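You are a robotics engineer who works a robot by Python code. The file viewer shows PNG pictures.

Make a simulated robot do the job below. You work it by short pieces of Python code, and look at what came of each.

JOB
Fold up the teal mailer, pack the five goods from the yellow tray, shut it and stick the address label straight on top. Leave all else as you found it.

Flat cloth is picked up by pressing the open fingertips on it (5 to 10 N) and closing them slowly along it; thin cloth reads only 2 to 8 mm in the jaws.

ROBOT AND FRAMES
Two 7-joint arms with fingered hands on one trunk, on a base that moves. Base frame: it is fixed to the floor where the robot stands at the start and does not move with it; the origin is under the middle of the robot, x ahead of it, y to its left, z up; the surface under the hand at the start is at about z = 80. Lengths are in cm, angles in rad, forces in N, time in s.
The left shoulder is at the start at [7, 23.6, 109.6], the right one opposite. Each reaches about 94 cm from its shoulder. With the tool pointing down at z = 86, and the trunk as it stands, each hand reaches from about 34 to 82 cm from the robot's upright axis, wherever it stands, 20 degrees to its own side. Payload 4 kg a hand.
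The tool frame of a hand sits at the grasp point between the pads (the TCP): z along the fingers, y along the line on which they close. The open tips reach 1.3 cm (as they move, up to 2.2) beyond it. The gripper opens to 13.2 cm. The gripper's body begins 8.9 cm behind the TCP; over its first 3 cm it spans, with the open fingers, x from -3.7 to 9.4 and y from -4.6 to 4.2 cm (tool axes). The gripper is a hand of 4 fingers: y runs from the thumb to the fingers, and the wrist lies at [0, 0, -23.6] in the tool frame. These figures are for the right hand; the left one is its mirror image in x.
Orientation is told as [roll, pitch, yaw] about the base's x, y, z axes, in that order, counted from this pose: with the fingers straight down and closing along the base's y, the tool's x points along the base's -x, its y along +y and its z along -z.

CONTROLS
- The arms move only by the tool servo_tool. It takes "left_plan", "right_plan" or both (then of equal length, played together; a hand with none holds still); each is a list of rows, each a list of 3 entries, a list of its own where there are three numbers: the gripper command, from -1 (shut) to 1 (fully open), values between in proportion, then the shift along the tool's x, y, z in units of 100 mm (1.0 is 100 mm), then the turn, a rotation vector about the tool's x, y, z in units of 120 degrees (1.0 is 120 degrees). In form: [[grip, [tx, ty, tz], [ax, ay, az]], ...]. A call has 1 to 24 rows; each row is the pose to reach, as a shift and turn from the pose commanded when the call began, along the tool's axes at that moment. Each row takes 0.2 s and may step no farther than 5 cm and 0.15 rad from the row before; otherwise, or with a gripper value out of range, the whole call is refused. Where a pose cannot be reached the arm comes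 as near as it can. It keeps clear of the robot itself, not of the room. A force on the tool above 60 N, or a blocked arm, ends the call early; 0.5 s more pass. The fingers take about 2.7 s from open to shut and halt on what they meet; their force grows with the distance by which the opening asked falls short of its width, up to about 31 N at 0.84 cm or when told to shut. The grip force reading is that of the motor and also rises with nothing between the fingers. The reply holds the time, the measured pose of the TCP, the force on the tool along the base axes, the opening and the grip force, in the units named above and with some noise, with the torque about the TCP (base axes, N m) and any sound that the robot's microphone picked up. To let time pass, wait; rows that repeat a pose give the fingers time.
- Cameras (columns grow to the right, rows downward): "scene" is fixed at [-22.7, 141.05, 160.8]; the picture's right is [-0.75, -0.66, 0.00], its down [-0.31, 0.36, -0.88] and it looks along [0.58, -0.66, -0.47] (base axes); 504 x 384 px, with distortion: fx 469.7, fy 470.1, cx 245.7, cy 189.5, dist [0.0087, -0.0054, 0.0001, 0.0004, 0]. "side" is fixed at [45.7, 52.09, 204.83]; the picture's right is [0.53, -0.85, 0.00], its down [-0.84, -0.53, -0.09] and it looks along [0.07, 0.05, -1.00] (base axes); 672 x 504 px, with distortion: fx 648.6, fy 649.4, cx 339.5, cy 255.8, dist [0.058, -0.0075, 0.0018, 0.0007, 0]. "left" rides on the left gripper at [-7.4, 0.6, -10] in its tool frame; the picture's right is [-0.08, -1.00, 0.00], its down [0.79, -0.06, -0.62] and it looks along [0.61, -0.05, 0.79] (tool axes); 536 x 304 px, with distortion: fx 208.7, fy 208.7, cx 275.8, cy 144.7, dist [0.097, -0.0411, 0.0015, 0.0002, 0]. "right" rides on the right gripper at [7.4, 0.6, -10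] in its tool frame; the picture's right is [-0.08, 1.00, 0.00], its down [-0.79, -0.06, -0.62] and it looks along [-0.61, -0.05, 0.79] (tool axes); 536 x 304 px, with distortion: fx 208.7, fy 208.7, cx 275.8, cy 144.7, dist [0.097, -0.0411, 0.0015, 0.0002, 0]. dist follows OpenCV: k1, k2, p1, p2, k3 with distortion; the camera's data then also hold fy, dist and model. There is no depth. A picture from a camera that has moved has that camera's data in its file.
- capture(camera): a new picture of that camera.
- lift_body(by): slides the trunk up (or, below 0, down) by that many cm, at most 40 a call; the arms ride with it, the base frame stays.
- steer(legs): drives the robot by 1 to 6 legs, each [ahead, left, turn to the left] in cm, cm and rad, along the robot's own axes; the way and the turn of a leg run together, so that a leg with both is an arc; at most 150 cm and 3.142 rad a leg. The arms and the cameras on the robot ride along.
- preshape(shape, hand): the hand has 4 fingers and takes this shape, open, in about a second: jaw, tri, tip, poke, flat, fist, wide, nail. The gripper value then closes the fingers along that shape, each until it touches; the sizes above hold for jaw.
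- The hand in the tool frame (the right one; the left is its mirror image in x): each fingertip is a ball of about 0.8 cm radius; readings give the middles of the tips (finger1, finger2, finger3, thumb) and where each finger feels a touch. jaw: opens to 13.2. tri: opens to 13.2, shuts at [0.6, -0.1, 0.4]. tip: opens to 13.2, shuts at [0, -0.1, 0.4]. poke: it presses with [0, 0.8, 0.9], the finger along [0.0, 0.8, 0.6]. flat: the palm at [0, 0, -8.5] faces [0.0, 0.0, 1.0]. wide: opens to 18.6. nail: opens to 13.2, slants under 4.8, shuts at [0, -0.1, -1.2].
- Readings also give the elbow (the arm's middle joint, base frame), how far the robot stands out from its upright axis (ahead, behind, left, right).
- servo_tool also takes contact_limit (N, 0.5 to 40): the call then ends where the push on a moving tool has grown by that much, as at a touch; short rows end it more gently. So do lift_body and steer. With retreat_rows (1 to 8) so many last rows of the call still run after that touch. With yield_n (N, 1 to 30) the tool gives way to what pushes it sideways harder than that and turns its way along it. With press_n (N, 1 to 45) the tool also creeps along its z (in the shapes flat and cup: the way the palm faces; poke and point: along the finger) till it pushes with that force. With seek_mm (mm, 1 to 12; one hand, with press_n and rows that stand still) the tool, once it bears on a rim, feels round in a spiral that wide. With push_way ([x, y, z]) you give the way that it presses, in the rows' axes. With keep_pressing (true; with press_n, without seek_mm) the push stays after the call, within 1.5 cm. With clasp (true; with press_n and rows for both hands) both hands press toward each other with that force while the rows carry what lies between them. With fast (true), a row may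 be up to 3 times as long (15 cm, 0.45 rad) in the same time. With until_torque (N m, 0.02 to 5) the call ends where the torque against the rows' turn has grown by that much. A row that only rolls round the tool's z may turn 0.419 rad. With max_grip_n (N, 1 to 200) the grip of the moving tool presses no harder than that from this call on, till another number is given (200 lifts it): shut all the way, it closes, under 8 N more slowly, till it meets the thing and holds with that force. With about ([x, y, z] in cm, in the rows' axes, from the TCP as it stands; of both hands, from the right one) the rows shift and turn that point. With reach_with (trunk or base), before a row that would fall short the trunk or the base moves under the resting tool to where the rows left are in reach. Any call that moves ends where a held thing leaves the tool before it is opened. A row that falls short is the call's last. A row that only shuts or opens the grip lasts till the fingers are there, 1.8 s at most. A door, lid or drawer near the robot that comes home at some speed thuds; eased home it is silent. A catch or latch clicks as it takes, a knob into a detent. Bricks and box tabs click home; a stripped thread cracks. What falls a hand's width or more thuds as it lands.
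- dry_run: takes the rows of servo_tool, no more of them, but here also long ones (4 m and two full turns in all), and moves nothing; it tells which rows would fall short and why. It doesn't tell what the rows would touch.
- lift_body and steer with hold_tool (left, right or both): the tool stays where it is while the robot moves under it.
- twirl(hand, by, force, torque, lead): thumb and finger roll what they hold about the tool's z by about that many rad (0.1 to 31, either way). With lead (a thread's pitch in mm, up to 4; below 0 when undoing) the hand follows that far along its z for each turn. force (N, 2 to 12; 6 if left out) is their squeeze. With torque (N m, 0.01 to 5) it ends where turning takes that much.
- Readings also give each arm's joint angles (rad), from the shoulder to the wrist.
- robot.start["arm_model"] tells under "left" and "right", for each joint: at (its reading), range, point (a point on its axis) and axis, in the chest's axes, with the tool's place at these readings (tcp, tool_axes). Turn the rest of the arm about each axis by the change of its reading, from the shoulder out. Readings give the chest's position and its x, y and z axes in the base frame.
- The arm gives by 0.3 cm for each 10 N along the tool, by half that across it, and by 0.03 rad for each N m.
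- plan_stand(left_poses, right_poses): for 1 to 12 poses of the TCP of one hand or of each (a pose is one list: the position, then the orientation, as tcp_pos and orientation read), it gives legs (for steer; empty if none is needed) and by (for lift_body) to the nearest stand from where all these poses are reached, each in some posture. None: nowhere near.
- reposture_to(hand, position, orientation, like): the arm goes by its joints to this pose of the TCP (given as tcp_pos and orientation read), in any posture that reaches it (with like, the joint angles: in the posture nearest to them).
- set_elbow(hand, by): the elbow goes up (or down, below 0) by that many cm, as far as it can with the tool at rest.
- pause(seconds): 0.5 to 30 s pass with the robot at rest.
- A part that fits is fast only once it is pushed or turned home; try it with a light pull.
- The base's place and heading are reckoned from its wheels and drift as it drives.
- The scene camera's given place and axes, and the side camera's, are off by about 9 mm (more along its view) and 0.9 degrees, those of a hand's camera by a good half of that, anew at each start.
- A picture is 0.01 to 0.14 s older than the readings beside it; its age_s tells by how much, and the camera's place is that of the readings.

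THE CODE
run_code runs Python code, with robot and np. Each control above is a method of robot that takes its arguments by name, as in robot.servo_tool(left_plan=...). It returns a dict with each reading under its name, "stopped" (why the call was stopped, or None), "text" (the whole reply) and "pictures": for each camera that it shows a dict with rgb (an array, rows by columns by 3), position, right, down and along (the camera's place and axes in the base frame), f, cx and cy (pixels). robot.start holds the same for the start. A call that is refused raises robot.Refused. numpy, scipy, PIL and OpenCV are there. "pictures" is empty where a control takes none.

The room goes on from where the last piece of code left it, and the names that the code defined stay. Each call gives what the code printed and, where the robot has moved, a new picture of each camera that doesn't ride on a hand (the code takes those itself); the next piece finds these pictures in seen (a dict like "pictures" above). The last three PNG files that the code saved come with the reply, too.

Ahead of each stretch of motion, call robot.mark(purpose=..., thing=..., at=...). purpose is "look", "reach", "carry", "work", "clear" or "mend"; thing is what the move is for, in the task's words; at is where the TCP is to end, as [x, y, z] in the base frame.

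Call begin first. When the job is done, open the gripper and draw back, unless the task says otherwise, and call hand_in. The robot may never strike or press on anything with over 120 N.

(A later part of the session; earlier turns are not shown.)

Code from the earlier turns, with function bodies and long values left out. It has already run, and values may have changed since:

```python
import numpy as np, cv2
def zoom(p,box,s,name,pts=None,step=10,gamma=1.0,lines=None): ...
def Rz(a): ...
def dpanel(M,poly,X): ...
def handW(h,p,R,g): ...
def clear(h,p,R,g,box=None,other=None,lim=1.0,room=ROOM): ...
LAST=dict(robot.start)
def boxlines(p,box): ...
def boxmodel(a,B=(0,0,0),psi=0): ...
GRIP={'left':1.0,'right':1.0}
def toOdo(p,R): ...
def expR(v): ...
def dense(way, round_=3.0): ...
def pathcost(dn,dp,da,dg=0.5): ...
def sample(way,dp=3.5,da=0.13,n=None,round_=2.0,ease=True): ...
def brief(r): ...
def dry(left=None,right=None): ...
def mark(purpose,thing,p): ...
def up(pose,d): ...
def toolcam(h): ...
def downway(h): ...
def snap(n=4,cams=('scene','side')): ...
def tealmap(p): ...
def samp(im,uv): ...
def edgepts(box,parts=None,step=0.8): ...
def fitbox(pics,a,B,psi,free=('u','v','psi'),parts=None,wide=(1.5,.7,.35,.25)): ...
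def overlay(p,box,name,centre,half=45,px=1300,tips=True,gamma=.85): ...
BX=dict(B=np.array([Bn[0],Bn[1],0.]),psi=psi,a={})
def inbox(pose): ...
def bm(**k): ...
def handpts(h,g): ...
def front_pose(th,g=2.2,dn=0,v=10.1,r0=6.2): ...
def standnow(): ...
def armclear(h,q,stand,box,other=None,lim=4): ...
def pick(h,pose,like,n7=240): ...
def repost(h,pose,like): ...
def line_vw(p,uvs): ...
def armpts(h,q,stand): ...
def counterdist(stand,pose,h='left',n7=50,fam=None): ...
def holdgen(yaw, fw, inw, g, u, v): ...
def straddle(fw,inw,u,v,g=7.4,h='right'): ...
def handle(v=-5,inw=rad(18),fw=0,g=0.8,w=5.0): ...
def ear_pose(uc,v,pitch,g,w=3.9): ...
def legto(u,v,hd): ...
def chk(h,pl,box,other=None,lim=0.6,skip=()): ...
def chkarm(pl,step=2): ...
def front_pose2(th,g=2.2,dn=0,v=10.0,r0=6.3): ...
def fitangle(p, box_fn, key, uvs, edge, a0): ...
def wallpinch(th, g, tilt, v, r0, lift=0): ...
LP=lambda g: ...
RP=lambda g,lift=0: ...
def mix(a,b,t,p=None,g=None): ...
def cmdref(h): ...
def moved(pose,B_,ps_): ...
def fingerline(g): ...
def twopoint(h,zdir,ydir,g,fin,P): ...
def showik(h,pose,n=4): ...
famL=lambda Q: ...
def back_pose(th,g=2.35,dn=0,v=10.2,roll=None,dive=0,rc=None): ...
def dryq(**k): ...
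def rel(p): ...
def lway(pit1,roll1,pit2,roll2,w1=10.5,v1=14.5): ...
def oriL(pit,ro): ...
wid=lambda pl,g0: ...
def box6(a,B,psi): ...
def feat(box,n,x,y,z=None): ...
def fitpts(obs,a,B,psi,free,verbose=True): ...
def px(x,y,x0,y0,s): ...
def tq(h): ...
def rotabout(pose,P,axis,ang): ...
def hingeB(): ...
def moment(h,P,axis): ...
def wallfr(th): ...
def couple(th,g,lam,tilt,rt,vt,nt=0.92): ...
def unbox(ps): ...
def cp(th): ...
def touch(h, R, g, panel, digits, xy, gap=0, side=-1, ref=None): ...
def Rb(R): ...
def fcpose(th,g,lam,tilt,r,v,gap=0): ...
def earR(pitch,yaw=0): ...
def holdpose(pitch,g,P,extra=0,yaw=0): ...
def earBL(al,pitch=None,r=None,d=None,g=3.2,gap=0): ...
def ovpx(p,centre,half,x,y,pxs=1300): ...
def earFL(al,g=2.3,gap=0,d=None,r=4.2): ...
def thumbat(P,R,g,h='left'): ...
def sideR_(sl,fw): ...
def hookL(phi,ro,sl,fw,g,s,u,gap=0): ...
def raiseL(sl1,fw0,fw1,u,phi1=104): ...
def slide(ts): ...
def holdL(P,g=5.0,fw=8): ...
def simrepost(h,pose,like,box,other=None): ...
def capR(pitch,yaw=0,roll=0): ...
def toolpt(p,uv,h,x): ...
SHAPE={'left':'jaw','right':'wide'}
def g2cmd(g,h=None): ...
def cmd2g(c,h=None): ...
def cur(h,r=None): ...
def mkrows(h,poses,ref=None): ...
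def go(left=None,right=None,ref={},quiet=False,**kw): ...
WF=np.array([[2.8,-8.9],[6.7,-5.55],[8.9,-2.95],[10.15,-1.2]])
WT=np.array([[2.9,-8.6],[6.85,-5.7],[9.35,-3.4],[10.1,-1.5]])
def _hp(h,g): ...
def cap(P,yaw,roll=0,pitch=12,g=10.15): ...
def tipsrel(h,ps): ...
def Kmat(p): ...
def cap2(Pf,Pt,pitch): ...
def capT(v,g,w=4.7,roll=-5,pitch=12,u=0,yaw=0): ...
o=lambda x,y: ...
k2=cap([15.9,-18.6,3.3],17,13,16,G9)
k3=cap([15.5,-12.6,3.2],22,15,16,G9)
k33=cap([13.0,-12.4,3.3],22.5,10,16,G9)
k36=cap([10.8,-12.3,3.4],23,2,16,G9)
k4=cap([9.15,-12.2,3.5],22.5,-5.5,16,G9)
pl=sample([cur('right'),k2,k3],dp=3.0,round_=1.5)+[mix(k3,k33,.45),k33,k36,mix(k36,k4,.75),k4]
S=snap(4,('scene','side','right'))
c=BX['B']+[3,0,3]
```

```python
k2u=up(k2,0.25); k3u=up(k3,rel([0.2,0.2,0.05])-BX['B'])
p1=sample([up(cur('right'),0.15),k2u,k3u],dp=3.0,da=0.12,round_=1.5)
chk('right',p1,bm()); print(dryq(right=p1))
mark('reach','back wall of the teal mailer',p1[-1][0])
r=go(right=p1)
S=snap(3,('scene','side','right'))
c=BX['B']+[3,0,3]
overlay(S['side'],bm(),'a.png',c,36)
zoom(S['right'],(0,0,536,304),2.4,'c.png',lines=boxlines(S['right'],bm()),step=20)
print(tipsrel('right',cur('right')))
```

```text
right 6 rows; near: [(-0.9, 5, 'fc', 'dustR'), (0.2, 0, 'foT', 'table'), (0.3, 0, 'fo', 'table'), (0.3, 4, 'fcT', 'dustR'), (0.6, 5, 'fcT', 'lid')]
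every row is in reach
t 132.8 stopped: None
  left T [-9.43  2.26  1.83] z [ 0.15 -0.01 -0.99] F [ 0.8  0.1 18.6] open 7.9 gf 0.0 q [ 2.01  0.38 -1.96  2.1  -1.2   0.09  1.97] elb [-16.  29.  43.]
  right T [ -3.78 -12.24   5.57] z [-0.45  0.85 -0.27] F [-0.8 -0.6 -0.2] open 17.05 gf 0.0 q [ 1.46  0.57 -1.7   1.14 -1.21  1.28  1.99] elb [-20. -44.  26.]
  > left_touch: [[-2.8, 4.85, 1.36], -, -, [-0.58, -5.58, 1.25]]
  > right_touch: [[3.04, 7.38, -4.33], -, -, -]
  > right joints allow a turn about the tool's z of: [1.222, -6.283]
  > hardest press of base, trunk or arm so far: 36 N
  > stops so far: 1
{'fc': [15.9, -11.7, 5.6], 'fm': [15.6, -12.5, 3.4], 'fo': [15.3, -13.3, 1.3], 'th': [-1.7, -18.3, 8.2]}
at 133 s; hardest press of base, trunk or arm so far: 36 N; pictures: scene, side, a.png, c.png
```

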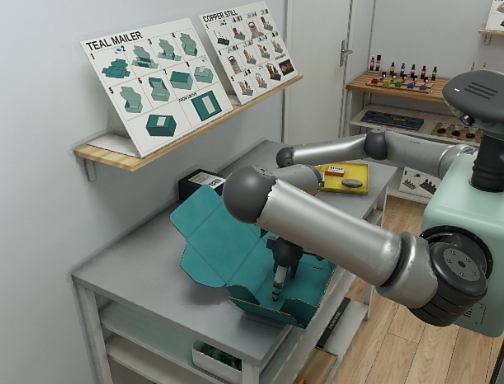

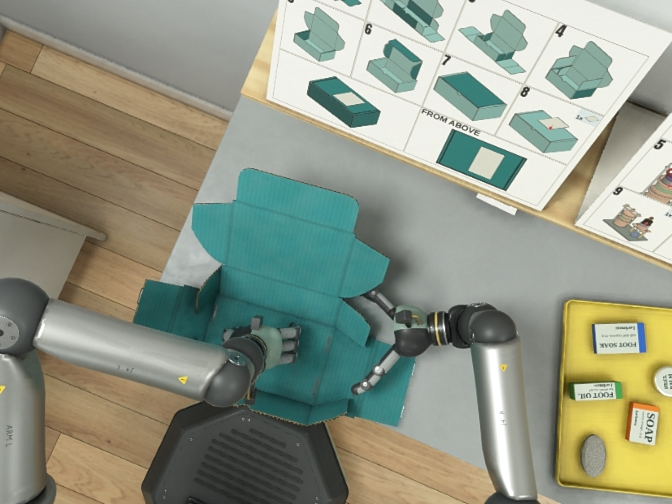

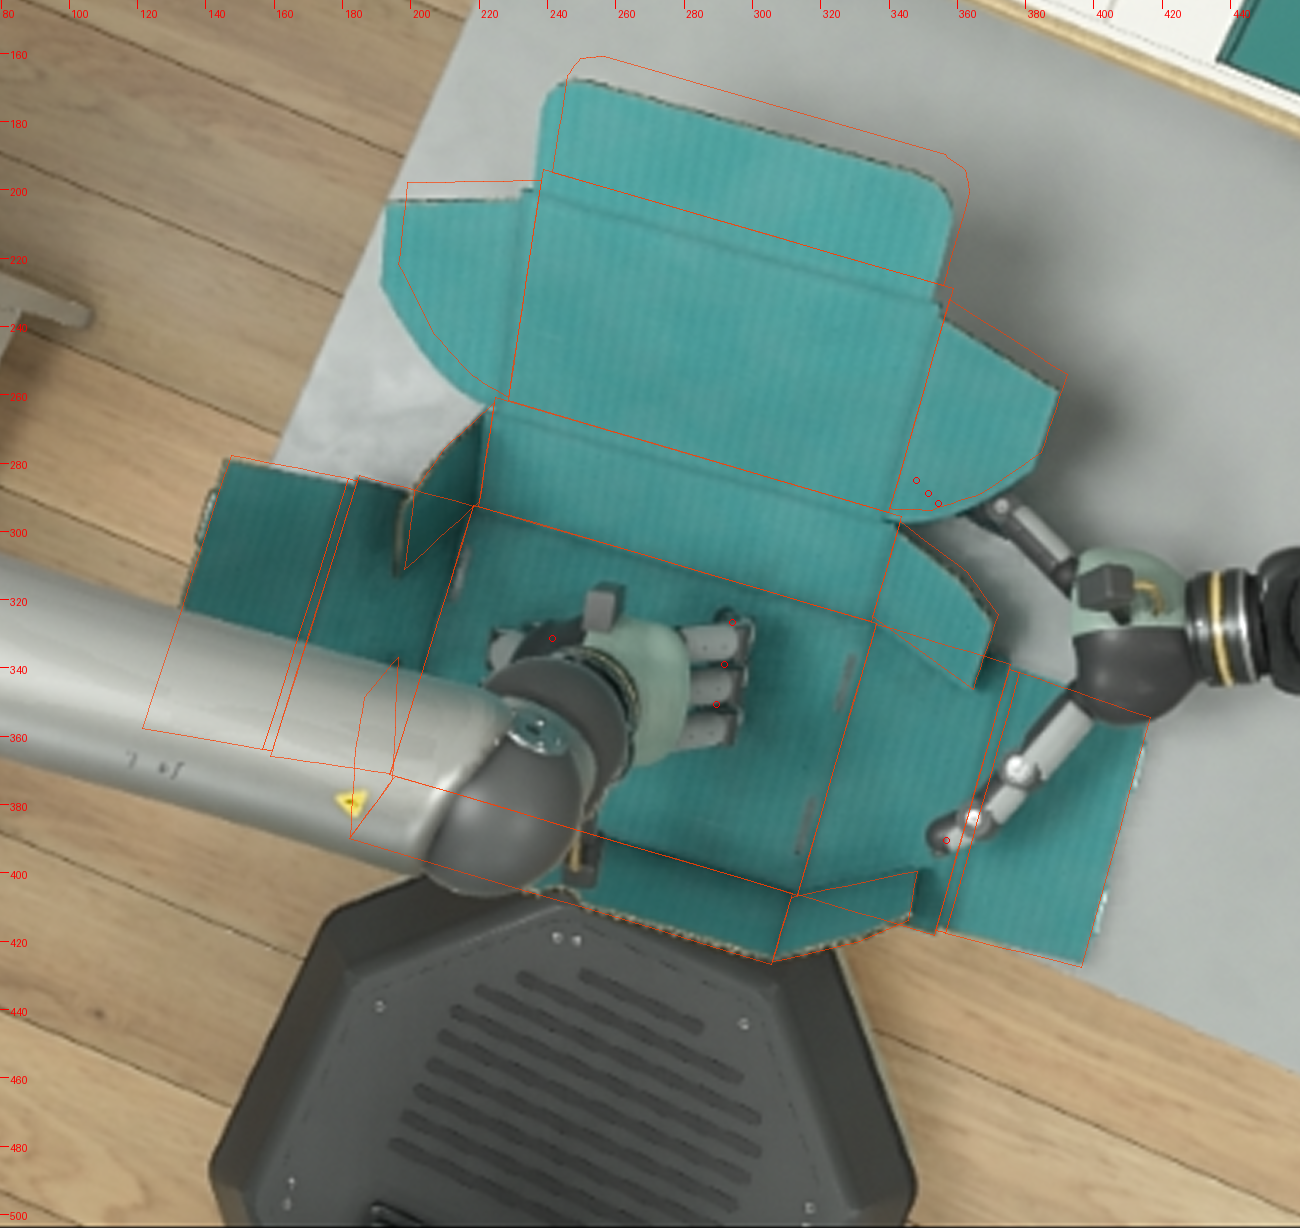

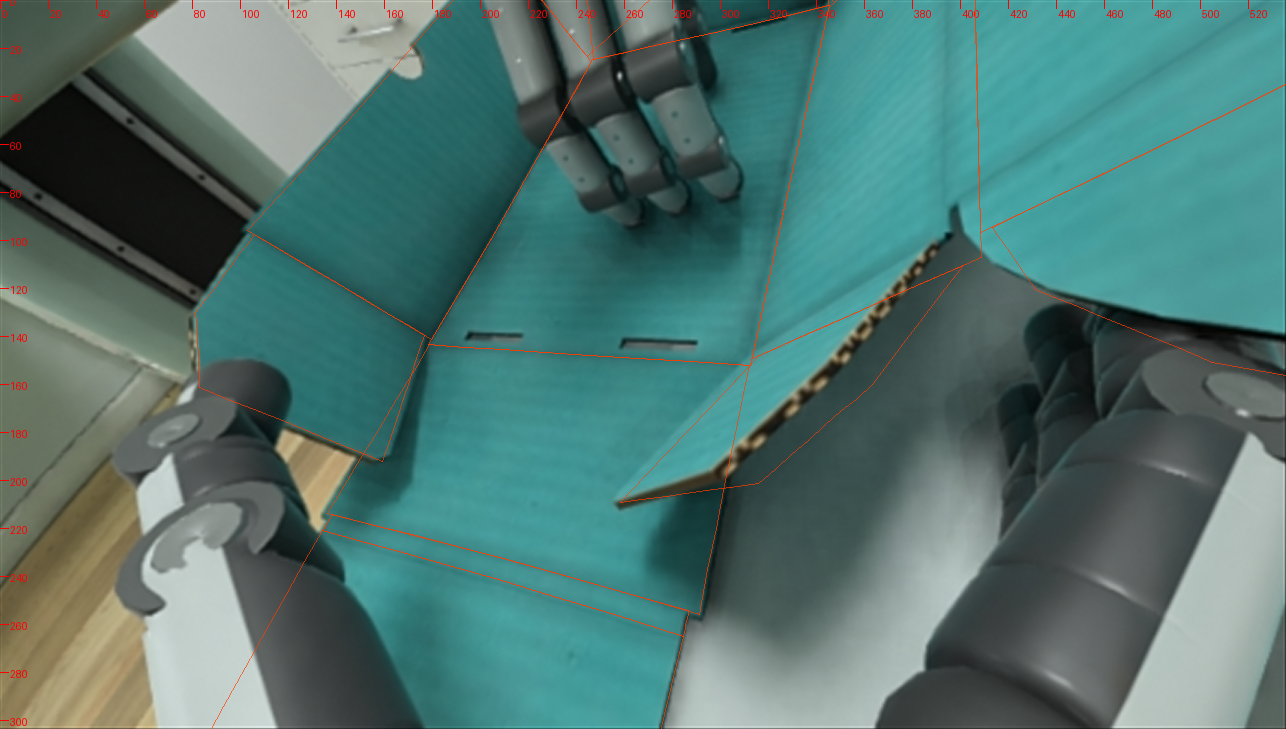

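```python
dv=rel([0,0.3,0.05])-BX['B']
p2=sample([cur('right'),up(k33,dv),up(k36,dv),up(k4,dv)],dp=1.8,da=0.07,round_=1.0)
chk('right',p2,bm(back=88,earBR=55),skip=(('f','ear'),('f','back'),('f','dust'),('f','lid')))
print(clear('left',*cur('left'),bm(back=90),None,2.0))
mark('work','back wall of the teal mailer',p2[-1][0])
r=go(right=p2,contact_limit=9)
S=snap(3,('scene','side','right'))
BX['a'].update(back=86,earBR=55)
c=BX['B']+[3,0,3]
overlay(S['side'],bm(),'a.png',c,30); overlay(S['scene'],bm(),'b.png',c+[0,0,5],30)
zoom(S['right'],(0,0,536,304),2.4,'c.png',lines=boxlines(S['right'],bm()),step=20)
print(tipsrel('right',cur('right')))
```

```text
right 7 rows; near: [(0.0, 6, 'pod', 'innerR'), (0.2, 6, 'pod', 'table'), (0.4, 1, 'foT', 'table'), (0.5, 2, 'thT', 'earFR'), (0.6, 1, 'fo', 'table')]
[(0.2, 'fcT', 'floor'), (0.2, 'thT', 'floor'), (0.4, 'fcT', 'table'), (0.4, 'thT', 'table'), (0.5, 'fmT', 'floor'), (0.7, 'fmT', 'table'), (0.8, 'fc', 'floor'), (0.8, 'th', 'floor'), (0.9, 'foT', 'floor'), (1.0, 'th', 'table'), (1.1, 'fc', 'table'), (1.1, 'foT', 'table'), (1.2, 'fm', 'floor'), (1.3, 'foT', 'back'), (1.4, 'fm', 'table'), (1.4, 'fo', 'back'), (1.5, 'fo', 'floor'), (1.5, 'pod', 'lid'), (1.7, 'fo', 'table'), (1.9, 'fo', 'lid')]
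t 136.2 stopped: None
  left T [-9.37  2.34  1.82] z [ 0.15 -0.   -0.99] F [ 0.   0.  17.3] open 7.99 gf 0.1 q [ 2.01  0.38 -1.96  2.1  -1.2   0.09  1.97] elb [-16.  29.  43.]
  right T [ -9.92 -13.26   2.26] z [-0.45  0.85 -0.28] F [2.1 0.4 0.9] open 17.11 gf 0.1 q [ 1.32  0.77 -1.58  1.44 -1.07  1.12  1.77] elb [-24. -49.  23.]
  > left_touch: [[-2.84, 4.91, 1.36], -, -, [-0.59, -5.46, 1.33]]
  > right_touch: [[2.48, 8.82, -0.66], -, -, -]
  > right joints allow a turn about the tool's z of: [1.396, -5.76]
  > hardest press of base, trunk or arm so far: 36 N
  > stops so far: 1
{'fc': [8.8, -11.4, 5.5], 'fm': [9.3, -11.9, 3.3], 'fo': [9.7, -12.4, 1.1], 'th': [-7.8, -19.6, 1.7]}
at 136 s; hardest press of base, trunk or arm so far: 36 N; pictures: scene, side, a.png, b.png, c.png
```

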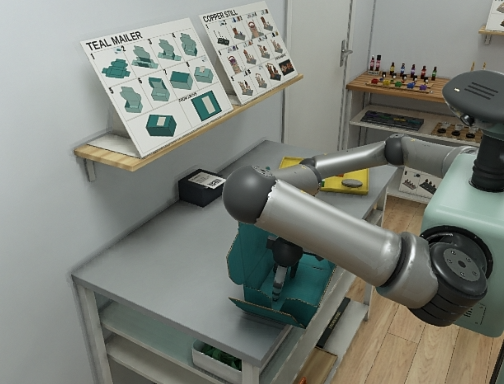

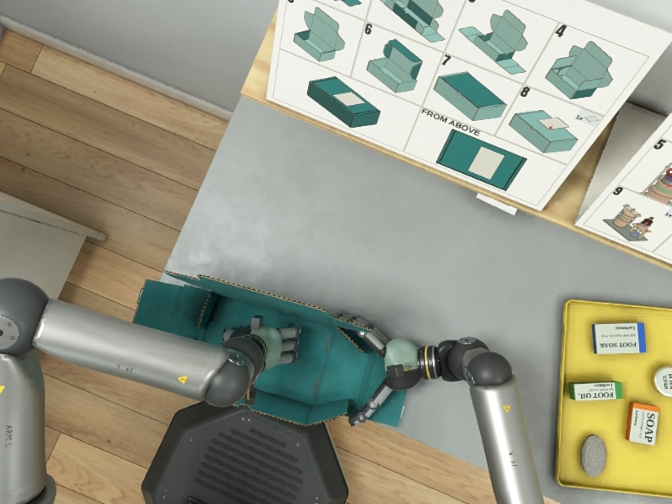

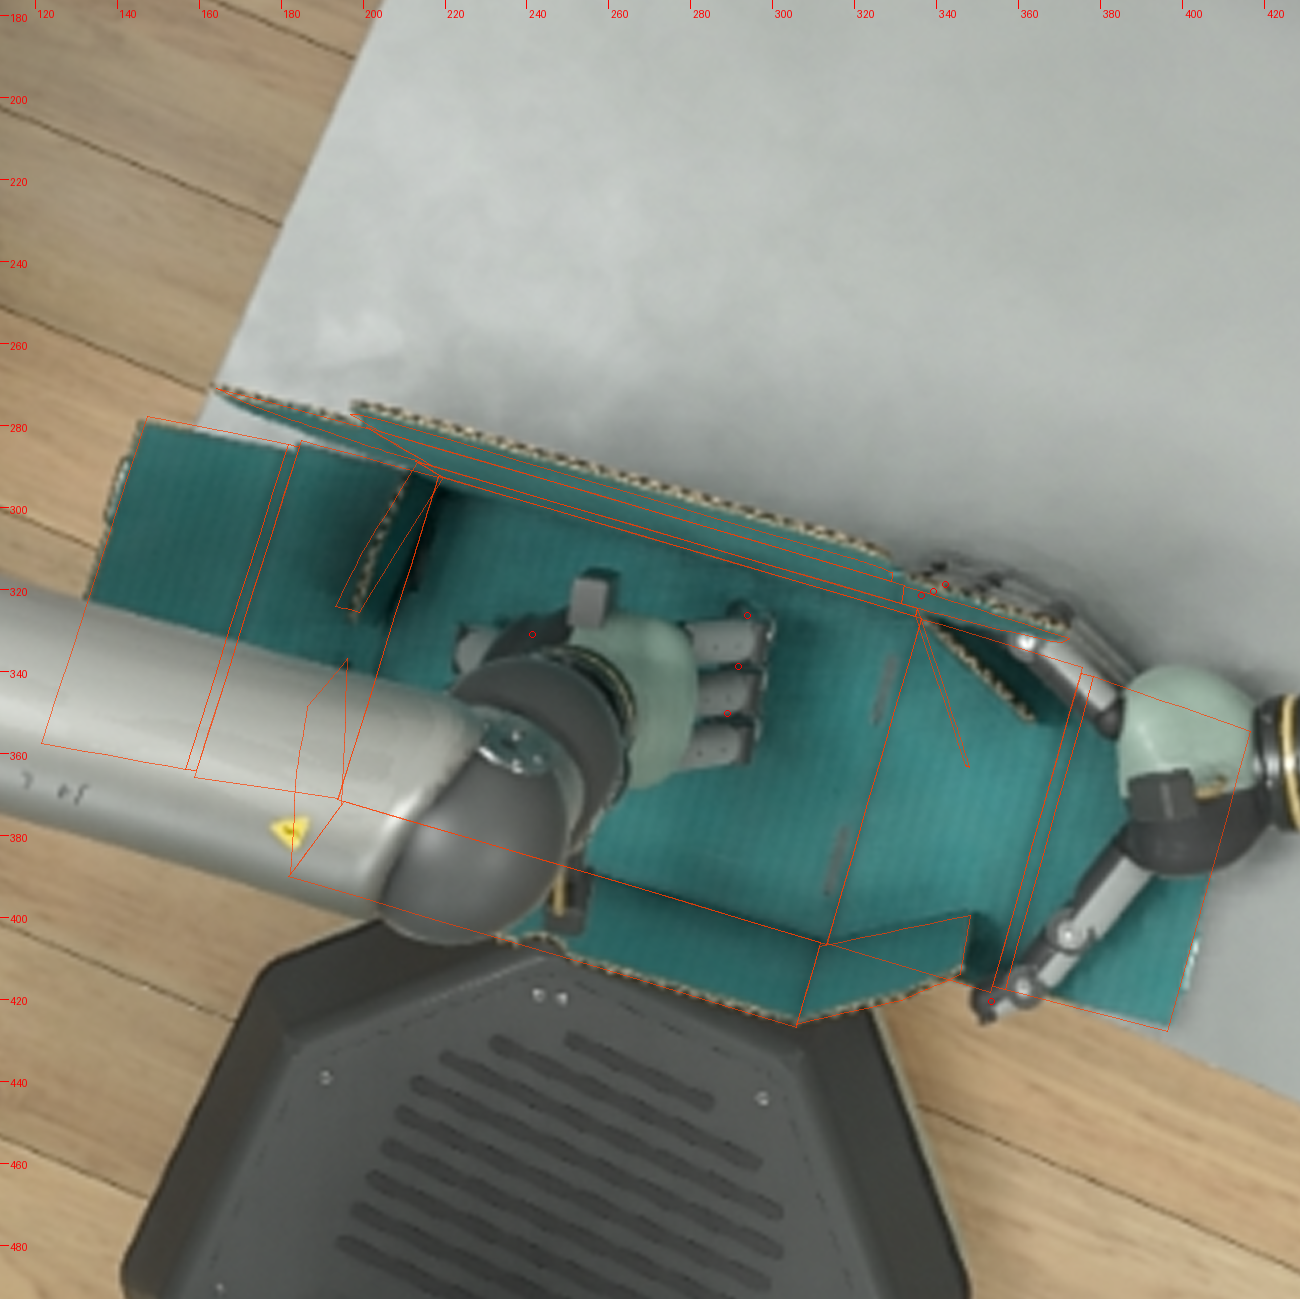

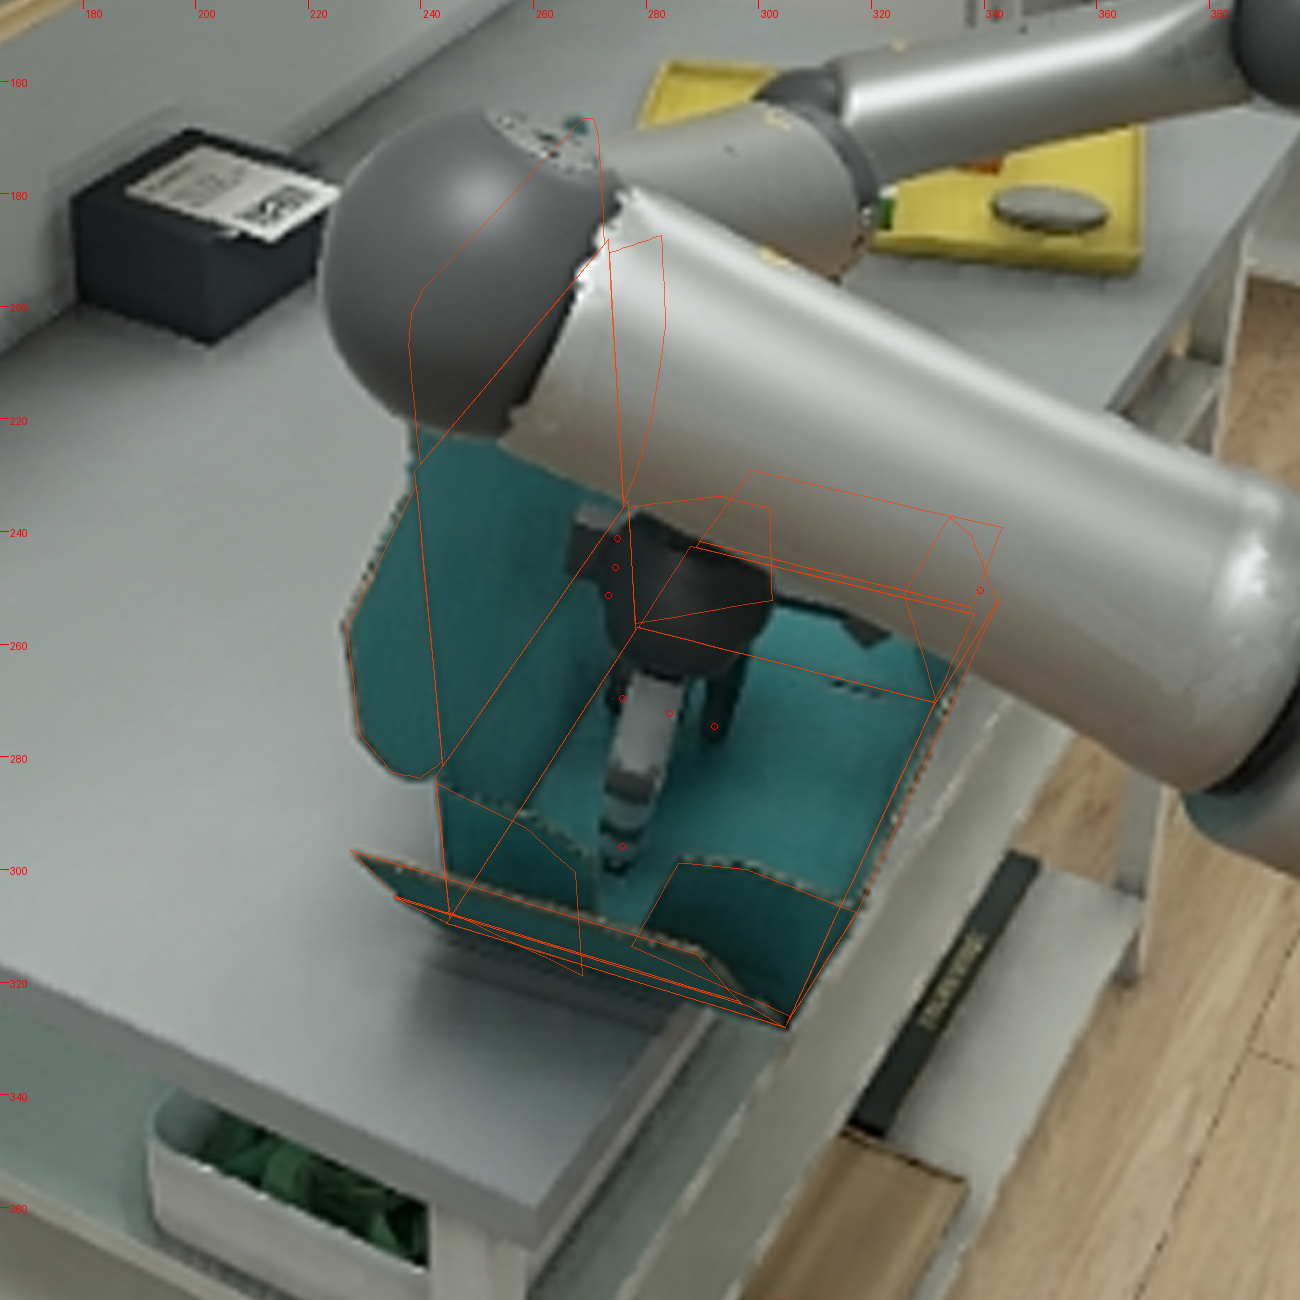

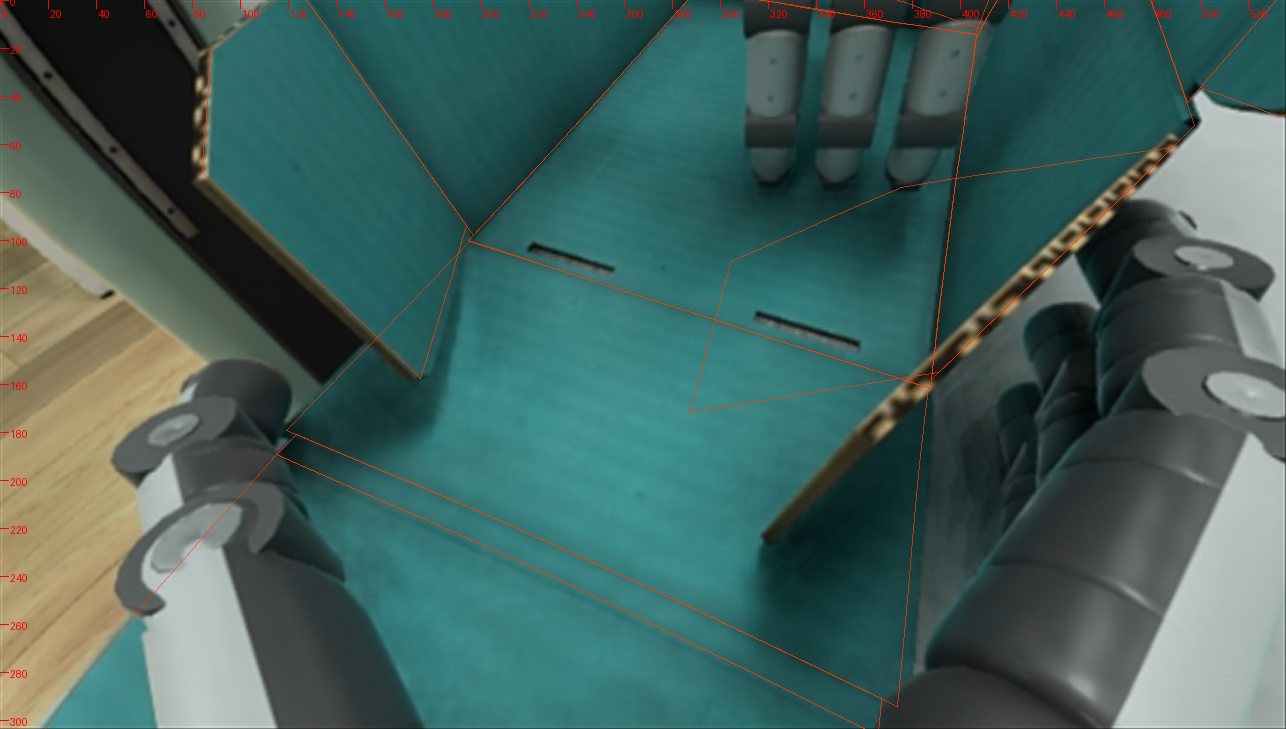

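```python
BX['a'].update(back=85.5,earBR=28,earBL=79)
def need(h,ps,key,panels,digs,lo,hi,**kw):
    hw=handW(h,*ps); 
    for a in np.arange(lo,hi,0.5):
        b=bm(**{**kw,key:a}); worst=(9,None)
        for n in panels:
            for k in digs:
                X,r=hw[k]; d=(dpanel(*b[n],X)-r).min()
                if d<worst[0]: worst=(d,k)
        if worst[0]>=0: 
            return float(a),(last if a>lo else None)
        last=worst[1]
    return None
FD=['fc','fcT','fm','fmT','fo','foT']; TD=['th','thT']
def rep(ps):
    bk=need('right',ps,'back',['back'],FD,80,110); fr=need('right',ps,'front',['front'],TD,70,110)
    eb=need('right',ps,'earBR',['earBR'],FD,28,90,back=bk[0]); ef=need('right',ps,'earFR',['earFR'],TD,31,90,front=fr[0])
    print(tipsrel('right',ps),'back',bk,'front',fr,'ears',eb,ef,[c for c in clear('right',*ps,bm(back=bk[0],front=fr[0],earBR=eb[0],earFR=ef[0]),None,0.5) if c[2][:3] not in('ear','bac','fro')])
rep(cur('right'))
for g in (9.4,9.0,8.8):
  for v in (-11,-10.5,-10,-9.5):
    print(g,v,end=' '); rep(capT(v,g,w=4.3,roll=-4,pitch=11,u=0,yaw=3))
```

```text
{'fc': [8.8, -11.4, 5.5], 'fm': [9.3, -11.9, 3.3], 'fo': [9.7, -12.4, 1.1], 'th': [-7.8, -19.6, 1.7]} back (88.5, 'fcT') front (70.0, None) ears (28.0, None) (31.0, None) [(-0.2, 'pod', 'innerR'), (0.0, 'pod', 'table'), (0.3, 'foT', 'table'), (0.4, 'fo', 'table')]
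9.4 -11 {'fc': [9.2, -9.8, 7.2], 'fm': [9.4, -10.3, 4.9], 'fo': [9.5, -10.7, 2.7], 'th': [-9.4, -11.7, 3.7]} back (94.0, 'fc') front (79.0, 'thT') ears (38.0, 'fc') (44.0, 'th') [(0.1, 'fc', 'dustR'), (0.5, 'fc', 'lid')]
9.4 -10.5 {'fc': [9.2, -9.3, 7.2], 'fm': [9.4, -9.8, 4.9], 'fo': [9.5, -10.2, 2.7], 'th': [-9.4, -11.2, 3.7]} back (97.5, 'fc') front (83.0, 'th') ears (37.0, 'fm') (47.0, 'th') [(0.0, 'fc', 'dustR')]
9.4 -10 {'fc': [9.2, -8.8, 7.2], 'fm': [9.4, -9.3, 4.9], 'fo': [9.5, -9.7, 2.7], 'th': [-9.4, -10.7, 3.7]} back (99.5, 'fc') front (86.5, 'th') ears (38.5, 'fm') (48.5, 'th') [(-0.0, 'fc', 'dustR'), (0.4, 'fc', 'lid')]
9.4 -9.5 {'fc': [9.2, -8.3, 7.2], 'fm': [9.4, -8.8, 4.9], 'fo': [9.5, -9.2, 2.7], 'th': [-9.4, -10.2, 3.7]} back (103.0, 'fo') front (89.5, 'th') ears (39.0, 'fo') (50.0, 'th') [(-0.1, 'fc', 'dustR')]
9.0 -11 {'fc': [8.8, -9.9, 7.1], 'fm': [9.0, -10.3, 4.9], 'fo': [9.2, -10.7, 2.6], 'th': [-9.0, -11.7, 3.7]} back (96.0, 'fc') front (85.0, 'thT') ears (34.5, 'fm') (40.5, 'th') [(0.2, 'fc', 'dustR'), (0.5, 'fc', 'lid')]
9.0 -10.5 {'fc': [8.8, -9.4, 7.1], 'fm': [9.0, -9.8, 4.9], 'fo': [9.2, -10.2, 2.6], 'th': [-9.0, -11.2, 3.7]} back (98.0, 'fc') front (88.5, 'th') ears (37.0, 'fc') (43.0, 'th') [(0.0, 'fc', 'dustR'), (0.5, 'fc', 'lid')]
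9.0 -10 {'fc': [8.8, -8.9, 7.1], 'fm': [9.0, -9.3, 4.9], 'fo': [9.2, -9.7, 2.6], 'th': [-9.0, -10.7, 3.7]} back (100.5, 'fc') front (92.0, 'th') ears (36.0, 'fm') (44.5, 'th') [(0.0, 'fc', 'dustR'), (0.5, 'fc', 'lid')]
9.0 -9.5 {'fc': [8.8, -8.4, 7.1], 'fm': [9.0, -8.8, 4.9], 'fo': [9.2, -9.2, 2.6], 'th': [-9.0, -10.2, 3.7]} back (105.5, 'fo') front (94.5, 'th') ears (36.0, 'fo') (46.0, 'th') [(0.0, 'fc', 'dustR')]
8.8 -11 {'fc': [8.6, -9.9, 7.1], 'fm': [8.8, -10.3, 4.9], 'fo': [9.0, -10.8, 2.6], 'th': [-8.8, -11.7, 3.7]} back (97.0, 'fc') front (88.0, 'thT') ears (33.5, 'fm') (38.5, 'th') [(0.2, 'fc', 'dustR'), (0.5, 'fc', 'lid')]
8.8 -10.5 {'fc': [8.6, -9.4, 7.1], 'fm': [8.8, -9.8, 4.9], 'fo': [9.0, -10.3, 2.6], 'th': [-8.8, -11.2, 3.7]} back (98.0, 'fm') front (91.5, 'th') ears (46.5, 'fc') (41.0, 'th') [(0.0, 'fc', 'dustR'), (0.4, 'fc', 'lid')]
8.8 -10 {'fc': [8.6, -8.9, 7.1], 'fm': [8.8, -9.3, 4.9], 'fo': [9.0, -9.8, 2.6], 'th': [-8.8, -10.7, 3.7]} back (101.5, 'fc') front (94.5, 'th') ears (34.5, 'fm') (42.5, 'th') [(0.0, 'fc', 'dustR')]
8.8 -9.5 {'fc': [8.6, -8.4, 7.1], 'fm': [8.8, -8.8, 4.9], 'fo': [9.0, -9.3, 2.6], 'th': [-8.8, -10.2, 3.7]} back (106.5, 'fo') front (97.0, 'th') ears (37.0, 'fo') (43.5, 'th') [(0.1, 'fc', 'dustR')]
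at 136 s; hardest press of base, trunk or arm so far: 36 N; pictures: none, as the robot has not moved
```

```python
for g,roll,yaw,u,v,w in [(9.4,2,0,0.2,-10.4,4.2),(9.4,2,-2,0.2,-10.4,4.2),(9.4,2,0,0.3,-10.1,4.2),(9.4,2,2,0.4,-10.1,4.2),(9.0,2,0,0.15,-10.9,4.2),(9.0,2,2,0.25,-10.8,4.2),(9.0,2,0,0.2,-10.6,4.2),(8.8,2,0,0.1,-10.9,4.2),(8.8,0,0,0.2,-10.9,4.0)]:
    print(g,roll,yaw,u,v,w,end=' '); rep(capT(v,g,w=w,roll=roll,pitch=11,u=u,yaw=yaw))
print(WF,WT)
```

```text
9.4 2 0 0.2 -10.4 4.2 {'fc': [9.7, -9.9, 6.1], 'fm': [9.6, -10.3, 3.9], 'fo': [9.5, -10.8, 1.6], 'th': [-9.2, -10.5, 4.5]} back (91.0, 'fc') front (89.5, 'th') ears (45.0, 'fc') (45.0, 'th') []
9.4 2 -2 0.2 -10.4 4.2 {'fc': [9.7, -10.2, 6.1], 'fm': [9.6, -10.7, 3.9], 'fo': [9.5, -11.1, 1.6], 'th': [-9.2, -10.1, 4.5]} back (90.5, 'fc') front (90.0, 'th') ears (43.0, 'fc') (44.5, 'th') []
9.4 2 0 0.3 -10.1 4.2 {'fc': [9.8, -9.6, 6.1], 'fm': [9.7, -10.0, 3.9], 'fo': [9.6, -10.5, 1.6], 'th': [-9.1, -10.2, 4.5]} back (93.0, 'fc') front (92.0, 'th') ears (41.5, 'fm') (46.0, 'th') []
9.4 2 2 0.4 -10.1 4.2 {'fc': [9.9, -9.3, 6.1], 'fm': [9.8, -9.7, 3.9], 'fo': [9.7, -10.2, 1.6], 'th': [-9.0, -10.5, 4.5]} back (93.5, 'fc') front (92.5, 'th') ears (40.5, 'fm') (47.0, 'th') []
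9.0 2 0 0.15 -10.9 4.2 {'fc': [9.3, -10.4, 6.1], 'fm': [9.2, -10.9, 3.9], 'fo': [9.1, -11.3, 1.6], 'th': [-8.9, -10.9, 4.5]} back (91.0, 'fc') front (90.5, 'th') ears (38.5, 'fm') (40.5, 'th') []
9.0 2 2 0.25 -10.8 4.2 {'fc': [9.3, -10.0, 6.1], 'fm': [9.3, -10.4, 3.9], 'fo': [9.2, -10.9, 1.6], 'th': [-8.8, -11.2, 4.5]} back (92.0, 'fc') front (91.5, 'th') ears (37.0, 'fm') (41.5, 'th') []
9.0 2 0 0.2 -10.6 4.2 {'fc': [9.3, -10.1, 6.1], 'fm': [9.2, -10.6, 3.9], 'fo': [9.1, -11.0, 1.6], 'th': [-8.8, -10.6, 4.5]} back (92.5, 'fc') front (93.0, 'th') ears (38.5, 'fm') (41.0, 'th') []
8.8 2 0 0.1 -10.9 4.2 {'fc': [9.0, -10.4, 6.1], 'fm': [8.9, -10.9, 3.9], 'fo': [8.9, -11.3, 1.6], 'th': [-8.7, -10.9, 4.5]} back (93.0, 'fc') front (92.5, 'th') ears (37.0, 'fm') (38.5, 'th') []
8.8 0 0 0.2 -10.9 4.0 {'fc': [9.0, -10.4, 6.2], 'fm': [9.0, -10.8, 4.0], 'fo': [9.0, -11.2, 1.7], 'th': [-8.6, -11.0, 4.0]} back (92.5, 'fc') front (94.0, 'th') ears (37.0, 'fm') (38.0, 'th') [(0.5, 'pod', 'innerR')]
[[ 2.8  -8.9 ]
 [ 6.7  -5.55]
 [ 8.9  -2.95]
 [10.15 -1.2 ]] [[ 2.9  -8.6 ]
 [ 6.85 -5.7 ]
 [ 9.35 -3.4 ]
 [10.1  -1.5 ]]
at 136 s; hardest press of base, trunk or arm so far: 36 N; pictures: none, as the robot has not moved
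```

```python
m1=cap2((9.5,-11.7,3.4),(-8.7,-16.2,1.8),16)
m2=cap2((9.55,-11.3,3.5),(-8.9,-12.8,2.2),15)
m3=cap2((9.45,-11.0,3.7),(-8.9,-11.2,3.1),13)
m4=capT(-10.7,9.0,w=4.2,roll=2,pitch=11,u=0.2,yaw=0)
for m in (m1,m2,m3,m4): print(round(m[2],2),end=' '); rep(m)
p3=sample([cur('right'),m1,m2,m3,m4],dp=1.8,da=0.07,round_=0.6)
for m in p3: print(round(m[2],2),end=' '); rep(m)
print(dryq(right=p3))
```

```text
9.4 {'fc': [9.2, -11.1, 5.6], 'fm': [9.5, -11.7, 3.4], 'fo': [9.8, -12.3, 1.2], 'th': [-8.7, -16.2, 1.8]} back (87.0, 'fc') front (70.0, None) ears (28.0, None) (31.0, None) [(-0.1, 'pod', 'innerR'), (0.1, 'pod', 'table'), (0.4, 'foT', 'table'), (0.5, 'fo', 'table')]
9.26 {'fc': [9.3, -10.7, 5.7], 'fm': [9.5, -11.3, 3.5], 'fo': [9.8, -11.9, 1.3], 'th': [-8.9, -12.8, 2.2]} back (89.0, 'fc') front (70.0, None) ears (36.0, 'fc') (41.0, 'th') [(-0.0, 'pod', 'innerR'), (0.2, 'pod', 'table'), (0.5, 'foT', 'table')]
9.16 {'fc': [9.4, -10.5, 5.9], 'fm': [9.4, -11.0, 3.7], 'fo': [9.5, -11.5, 1.5], 'th': [-8.9, -11.2, 3.1]} back (90.5, 'fc') front (89.0, 'th') ears (39.5, 'fc') (41.0, 'th') [(0.2, 'pod', 'innerR'), (0.4, 'pod', 'table')]
9.0 {'fc': [9.3, -10.2, 6.1], 'fm': [9.2, -10.7, 3.9], 'fo': [9.1, -11.1, 1.6], 'th': [-8.8, -10.7, 4.5]} back (92.0, 'fc') front (92.0, 'th') ears (38.5, 'fm') (41.0, 'th') []
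9.4 {'fc': [8.9, -11.3, 5.5], 'fm': [9.3, -11.9, 3.3], 'fo': [9.8, -12.4, 1.1], 'th': [-8.0, -19.0, 1.7]} back (87.5, 'fcT') front (70.0, None) ears (28.0, None) (31.0, None) [(-0.2, 'pod', 'innerR'), (0.0, 'pod', 'table'), (0.3, 'foT', 'table'), (0.4, 'fo', 'table')]
9.4 {'fc': [9.0, -11.2, 5.6], 'fm': [9.4, -11.8, 3.4], 'fo': [9.8, -12.3, 1.2], 'th': [-8.3, -17.8, 1.7]} back (87.0, 'fc') front (70.0, None) ears (28.0, None) (31.0, None) [(-0.2, 'pod', 'innerR'), (0.0, 'pod', 'table'), (0.4, 'foT', 'table'), (0.5, 'fo', 'table')]
9.4 {'fc': [9.1, -11.2, 5.6], 'fm': [9.5, -11.7, 3.4], 'fo': [9.8, -12.3, 1.2], 'th': [-8.6, -16.6, 1.8]} back (87.0, 'fc') front (70.0, None) ears (28.0, None) (31.0, None) [(-0.2, 'pod', 'innerR'), (0.1, 'pod', 'table'), (0.4, 'foT', 'table'), (0.5, 'fo', 'table')]
9.36 {'fc': [9.2, -11.0, 5.6], 'fm': [9.5, -11.6, 3.4], 'fo': [9.8, -12.2, 1.2], 'th': [-8.8, -15.4, 1.9]} back (87.0, 'fc') front (70.0, None) ears (30.0, 'fc') (31.0, None) [(-0.1, 'pod', 'innerR'), (0.1, 'pod', 'table'), (0.4, 'foT', 'table')]
9.31 {'fc': [9.3, -10.9, 5.7], 'fm': [9.6, -11.4, 3.5], 'fo': [9.8, -12.0, 1.3], 'th': [-8.9, -14.0, 2.1]} back (87.5, 'fc') front (70.0, None) ears (33.5, 'fc') (35.0, 'th') [(-0.1, 'pod', 'innerR'), (0.1, 'pod', 'table'), (0.5, 'foT', 'table')]
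9.26 {'fc': [9.3, -10.7, 5.7], 'fm': [9.5, -11.3, 3.5], 'fo': [9.7, -11.9, 1.3], 'th': [-8.9, -12.7, 2.3]} back (89.0, 'fc') front (70.0, None) ears (36.5, 'fc') (41.5, 'th') [(-0.0, 'pod', 'innerR'), (0.2, 'pod', 'table')]
9.18 {'fc': [9.4, -10.5, 5.9], 'fm': [9.5, -11.1, 3.7], 'fo': [9.6, -11.6, 1.4], 'th': [-8.9, -11.5, 2.9]} back (90.0, 'fc') front (85.5, 'thT') ears (39.0, 'fc') (40.5, 'th') [(0.1, 'pod', 'innerR'), (0.3, 'pod', 'table')]
9.06 {'fc': [9.3, -10.3, 6.0], 'fm': [9.3, -10.8, 3.8], 'fo': [9.3, -11.3, 1.5], 'th': [-8.9, -10.9, 4.0]} back (91.0, 'fc') front (91.0, 'th') ears (39.0, 'fc') (41.0, 'th') [(0.5, 'pod', 'innerR')]
9.0 {'fc': [9.3, -10.2, 6.1], 'fm': [9.2, -10.7, 3.9], 'fo': [9.1, -11.1, 1.6], 'th': [-8.8, -10.7, 4.5]} back (92.0, 'fc') front (92.0, 'th') ears (38.5, 'fm') (41.0, 'th') []
every row is in reach
at 136 s; hardest press of base, trunk or arm so far: 36 N; pictures: scene, side
```

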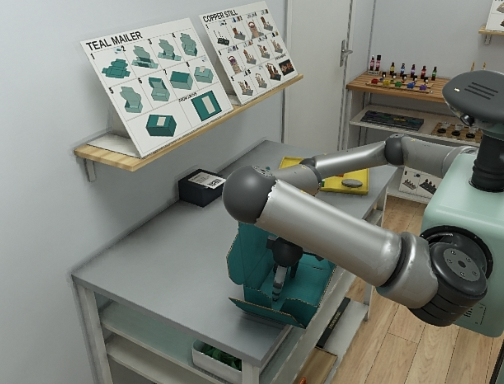

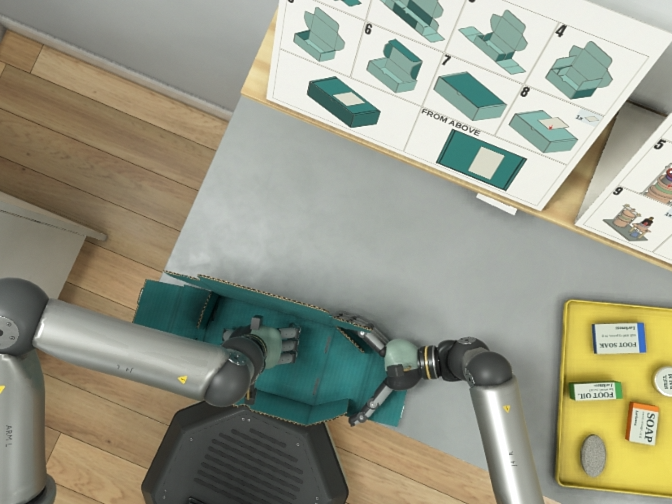

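```python
p3=[up(m,0.1) for m in p3]
mark('work','front wall of the teal mailer',p3[-1][0])
r=go(right=p3,contact_limit=9)
S=snap(3,('scene','side','right'))
BX['a'].update(back=88,front=88,earBR=36,earFR=40)
c=BX['B']+[3,0,3]
overlay(S['side'],bm(),'a.png',c,30); overlay(S['scene'],bm(),'b.png',c+[0,0,5],30)
zoom(S['right'],(0,0,536,304),2.4,'c.png',lines=boxlines(S['right'],bm()),step=20)
print(tipsrel('right',cur('right')),LAST['right_fingertips'],tq('right'))
```

```text
t 139.0 stopped: None
  left T [-9.38  2.33  1.81] z [ 0.15 -0.   -0.99] F [ 0.4  1.6 18.2] open 8.01 gf 0.1 q [ 2.    0.38 -1.96  2.1  -1.2   0.09  1.96] elb [-16.  29.  43.]
  right T [-10.71  -8.5    4.33] z [-0.11  0.98 -0.19] F [ 0.3 -4.3 -2.7] open 16.36 gf 3.7 q [ 0.85  0.98 -1.13  1.87 -0.64  0.7   2.4 ] elb [-34. -55.  16.]
  > left_touch: [[-2.85, 5.02, 1.37], -, -, [-0.56, -5.51, 1.28]]
  > right_touch: [[2.43, 8.04, -1.75], [0.08, 8.03, -1.2], -, [0.14, -7.86, -1.35]]
  > right joints allow a turn about the tool's z of: [0.698, -5.76]
  > hardest press of base, trunk or arm so far: 36 N
  > stops so far: 1
{'fc': [9.2, -10.3, 6.4], 'fm': [9.2, -10.7, 4.1], 'fo': [9.1, -11.1, 1.9], 'th': [-8.9, -10.8, 4.8]} [[2.31, 8.91, -0.58], [-0.05, 8.88, -0.41], [-2.3, 8.7, -0.29], [0.02, -8.97, -0.58]] [0.034 0.075 0.   ]
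at 139 s; hardest press of base, trunk or arm so far: 36 N; pictures: scene, side, a.png, b.png, c.png
```

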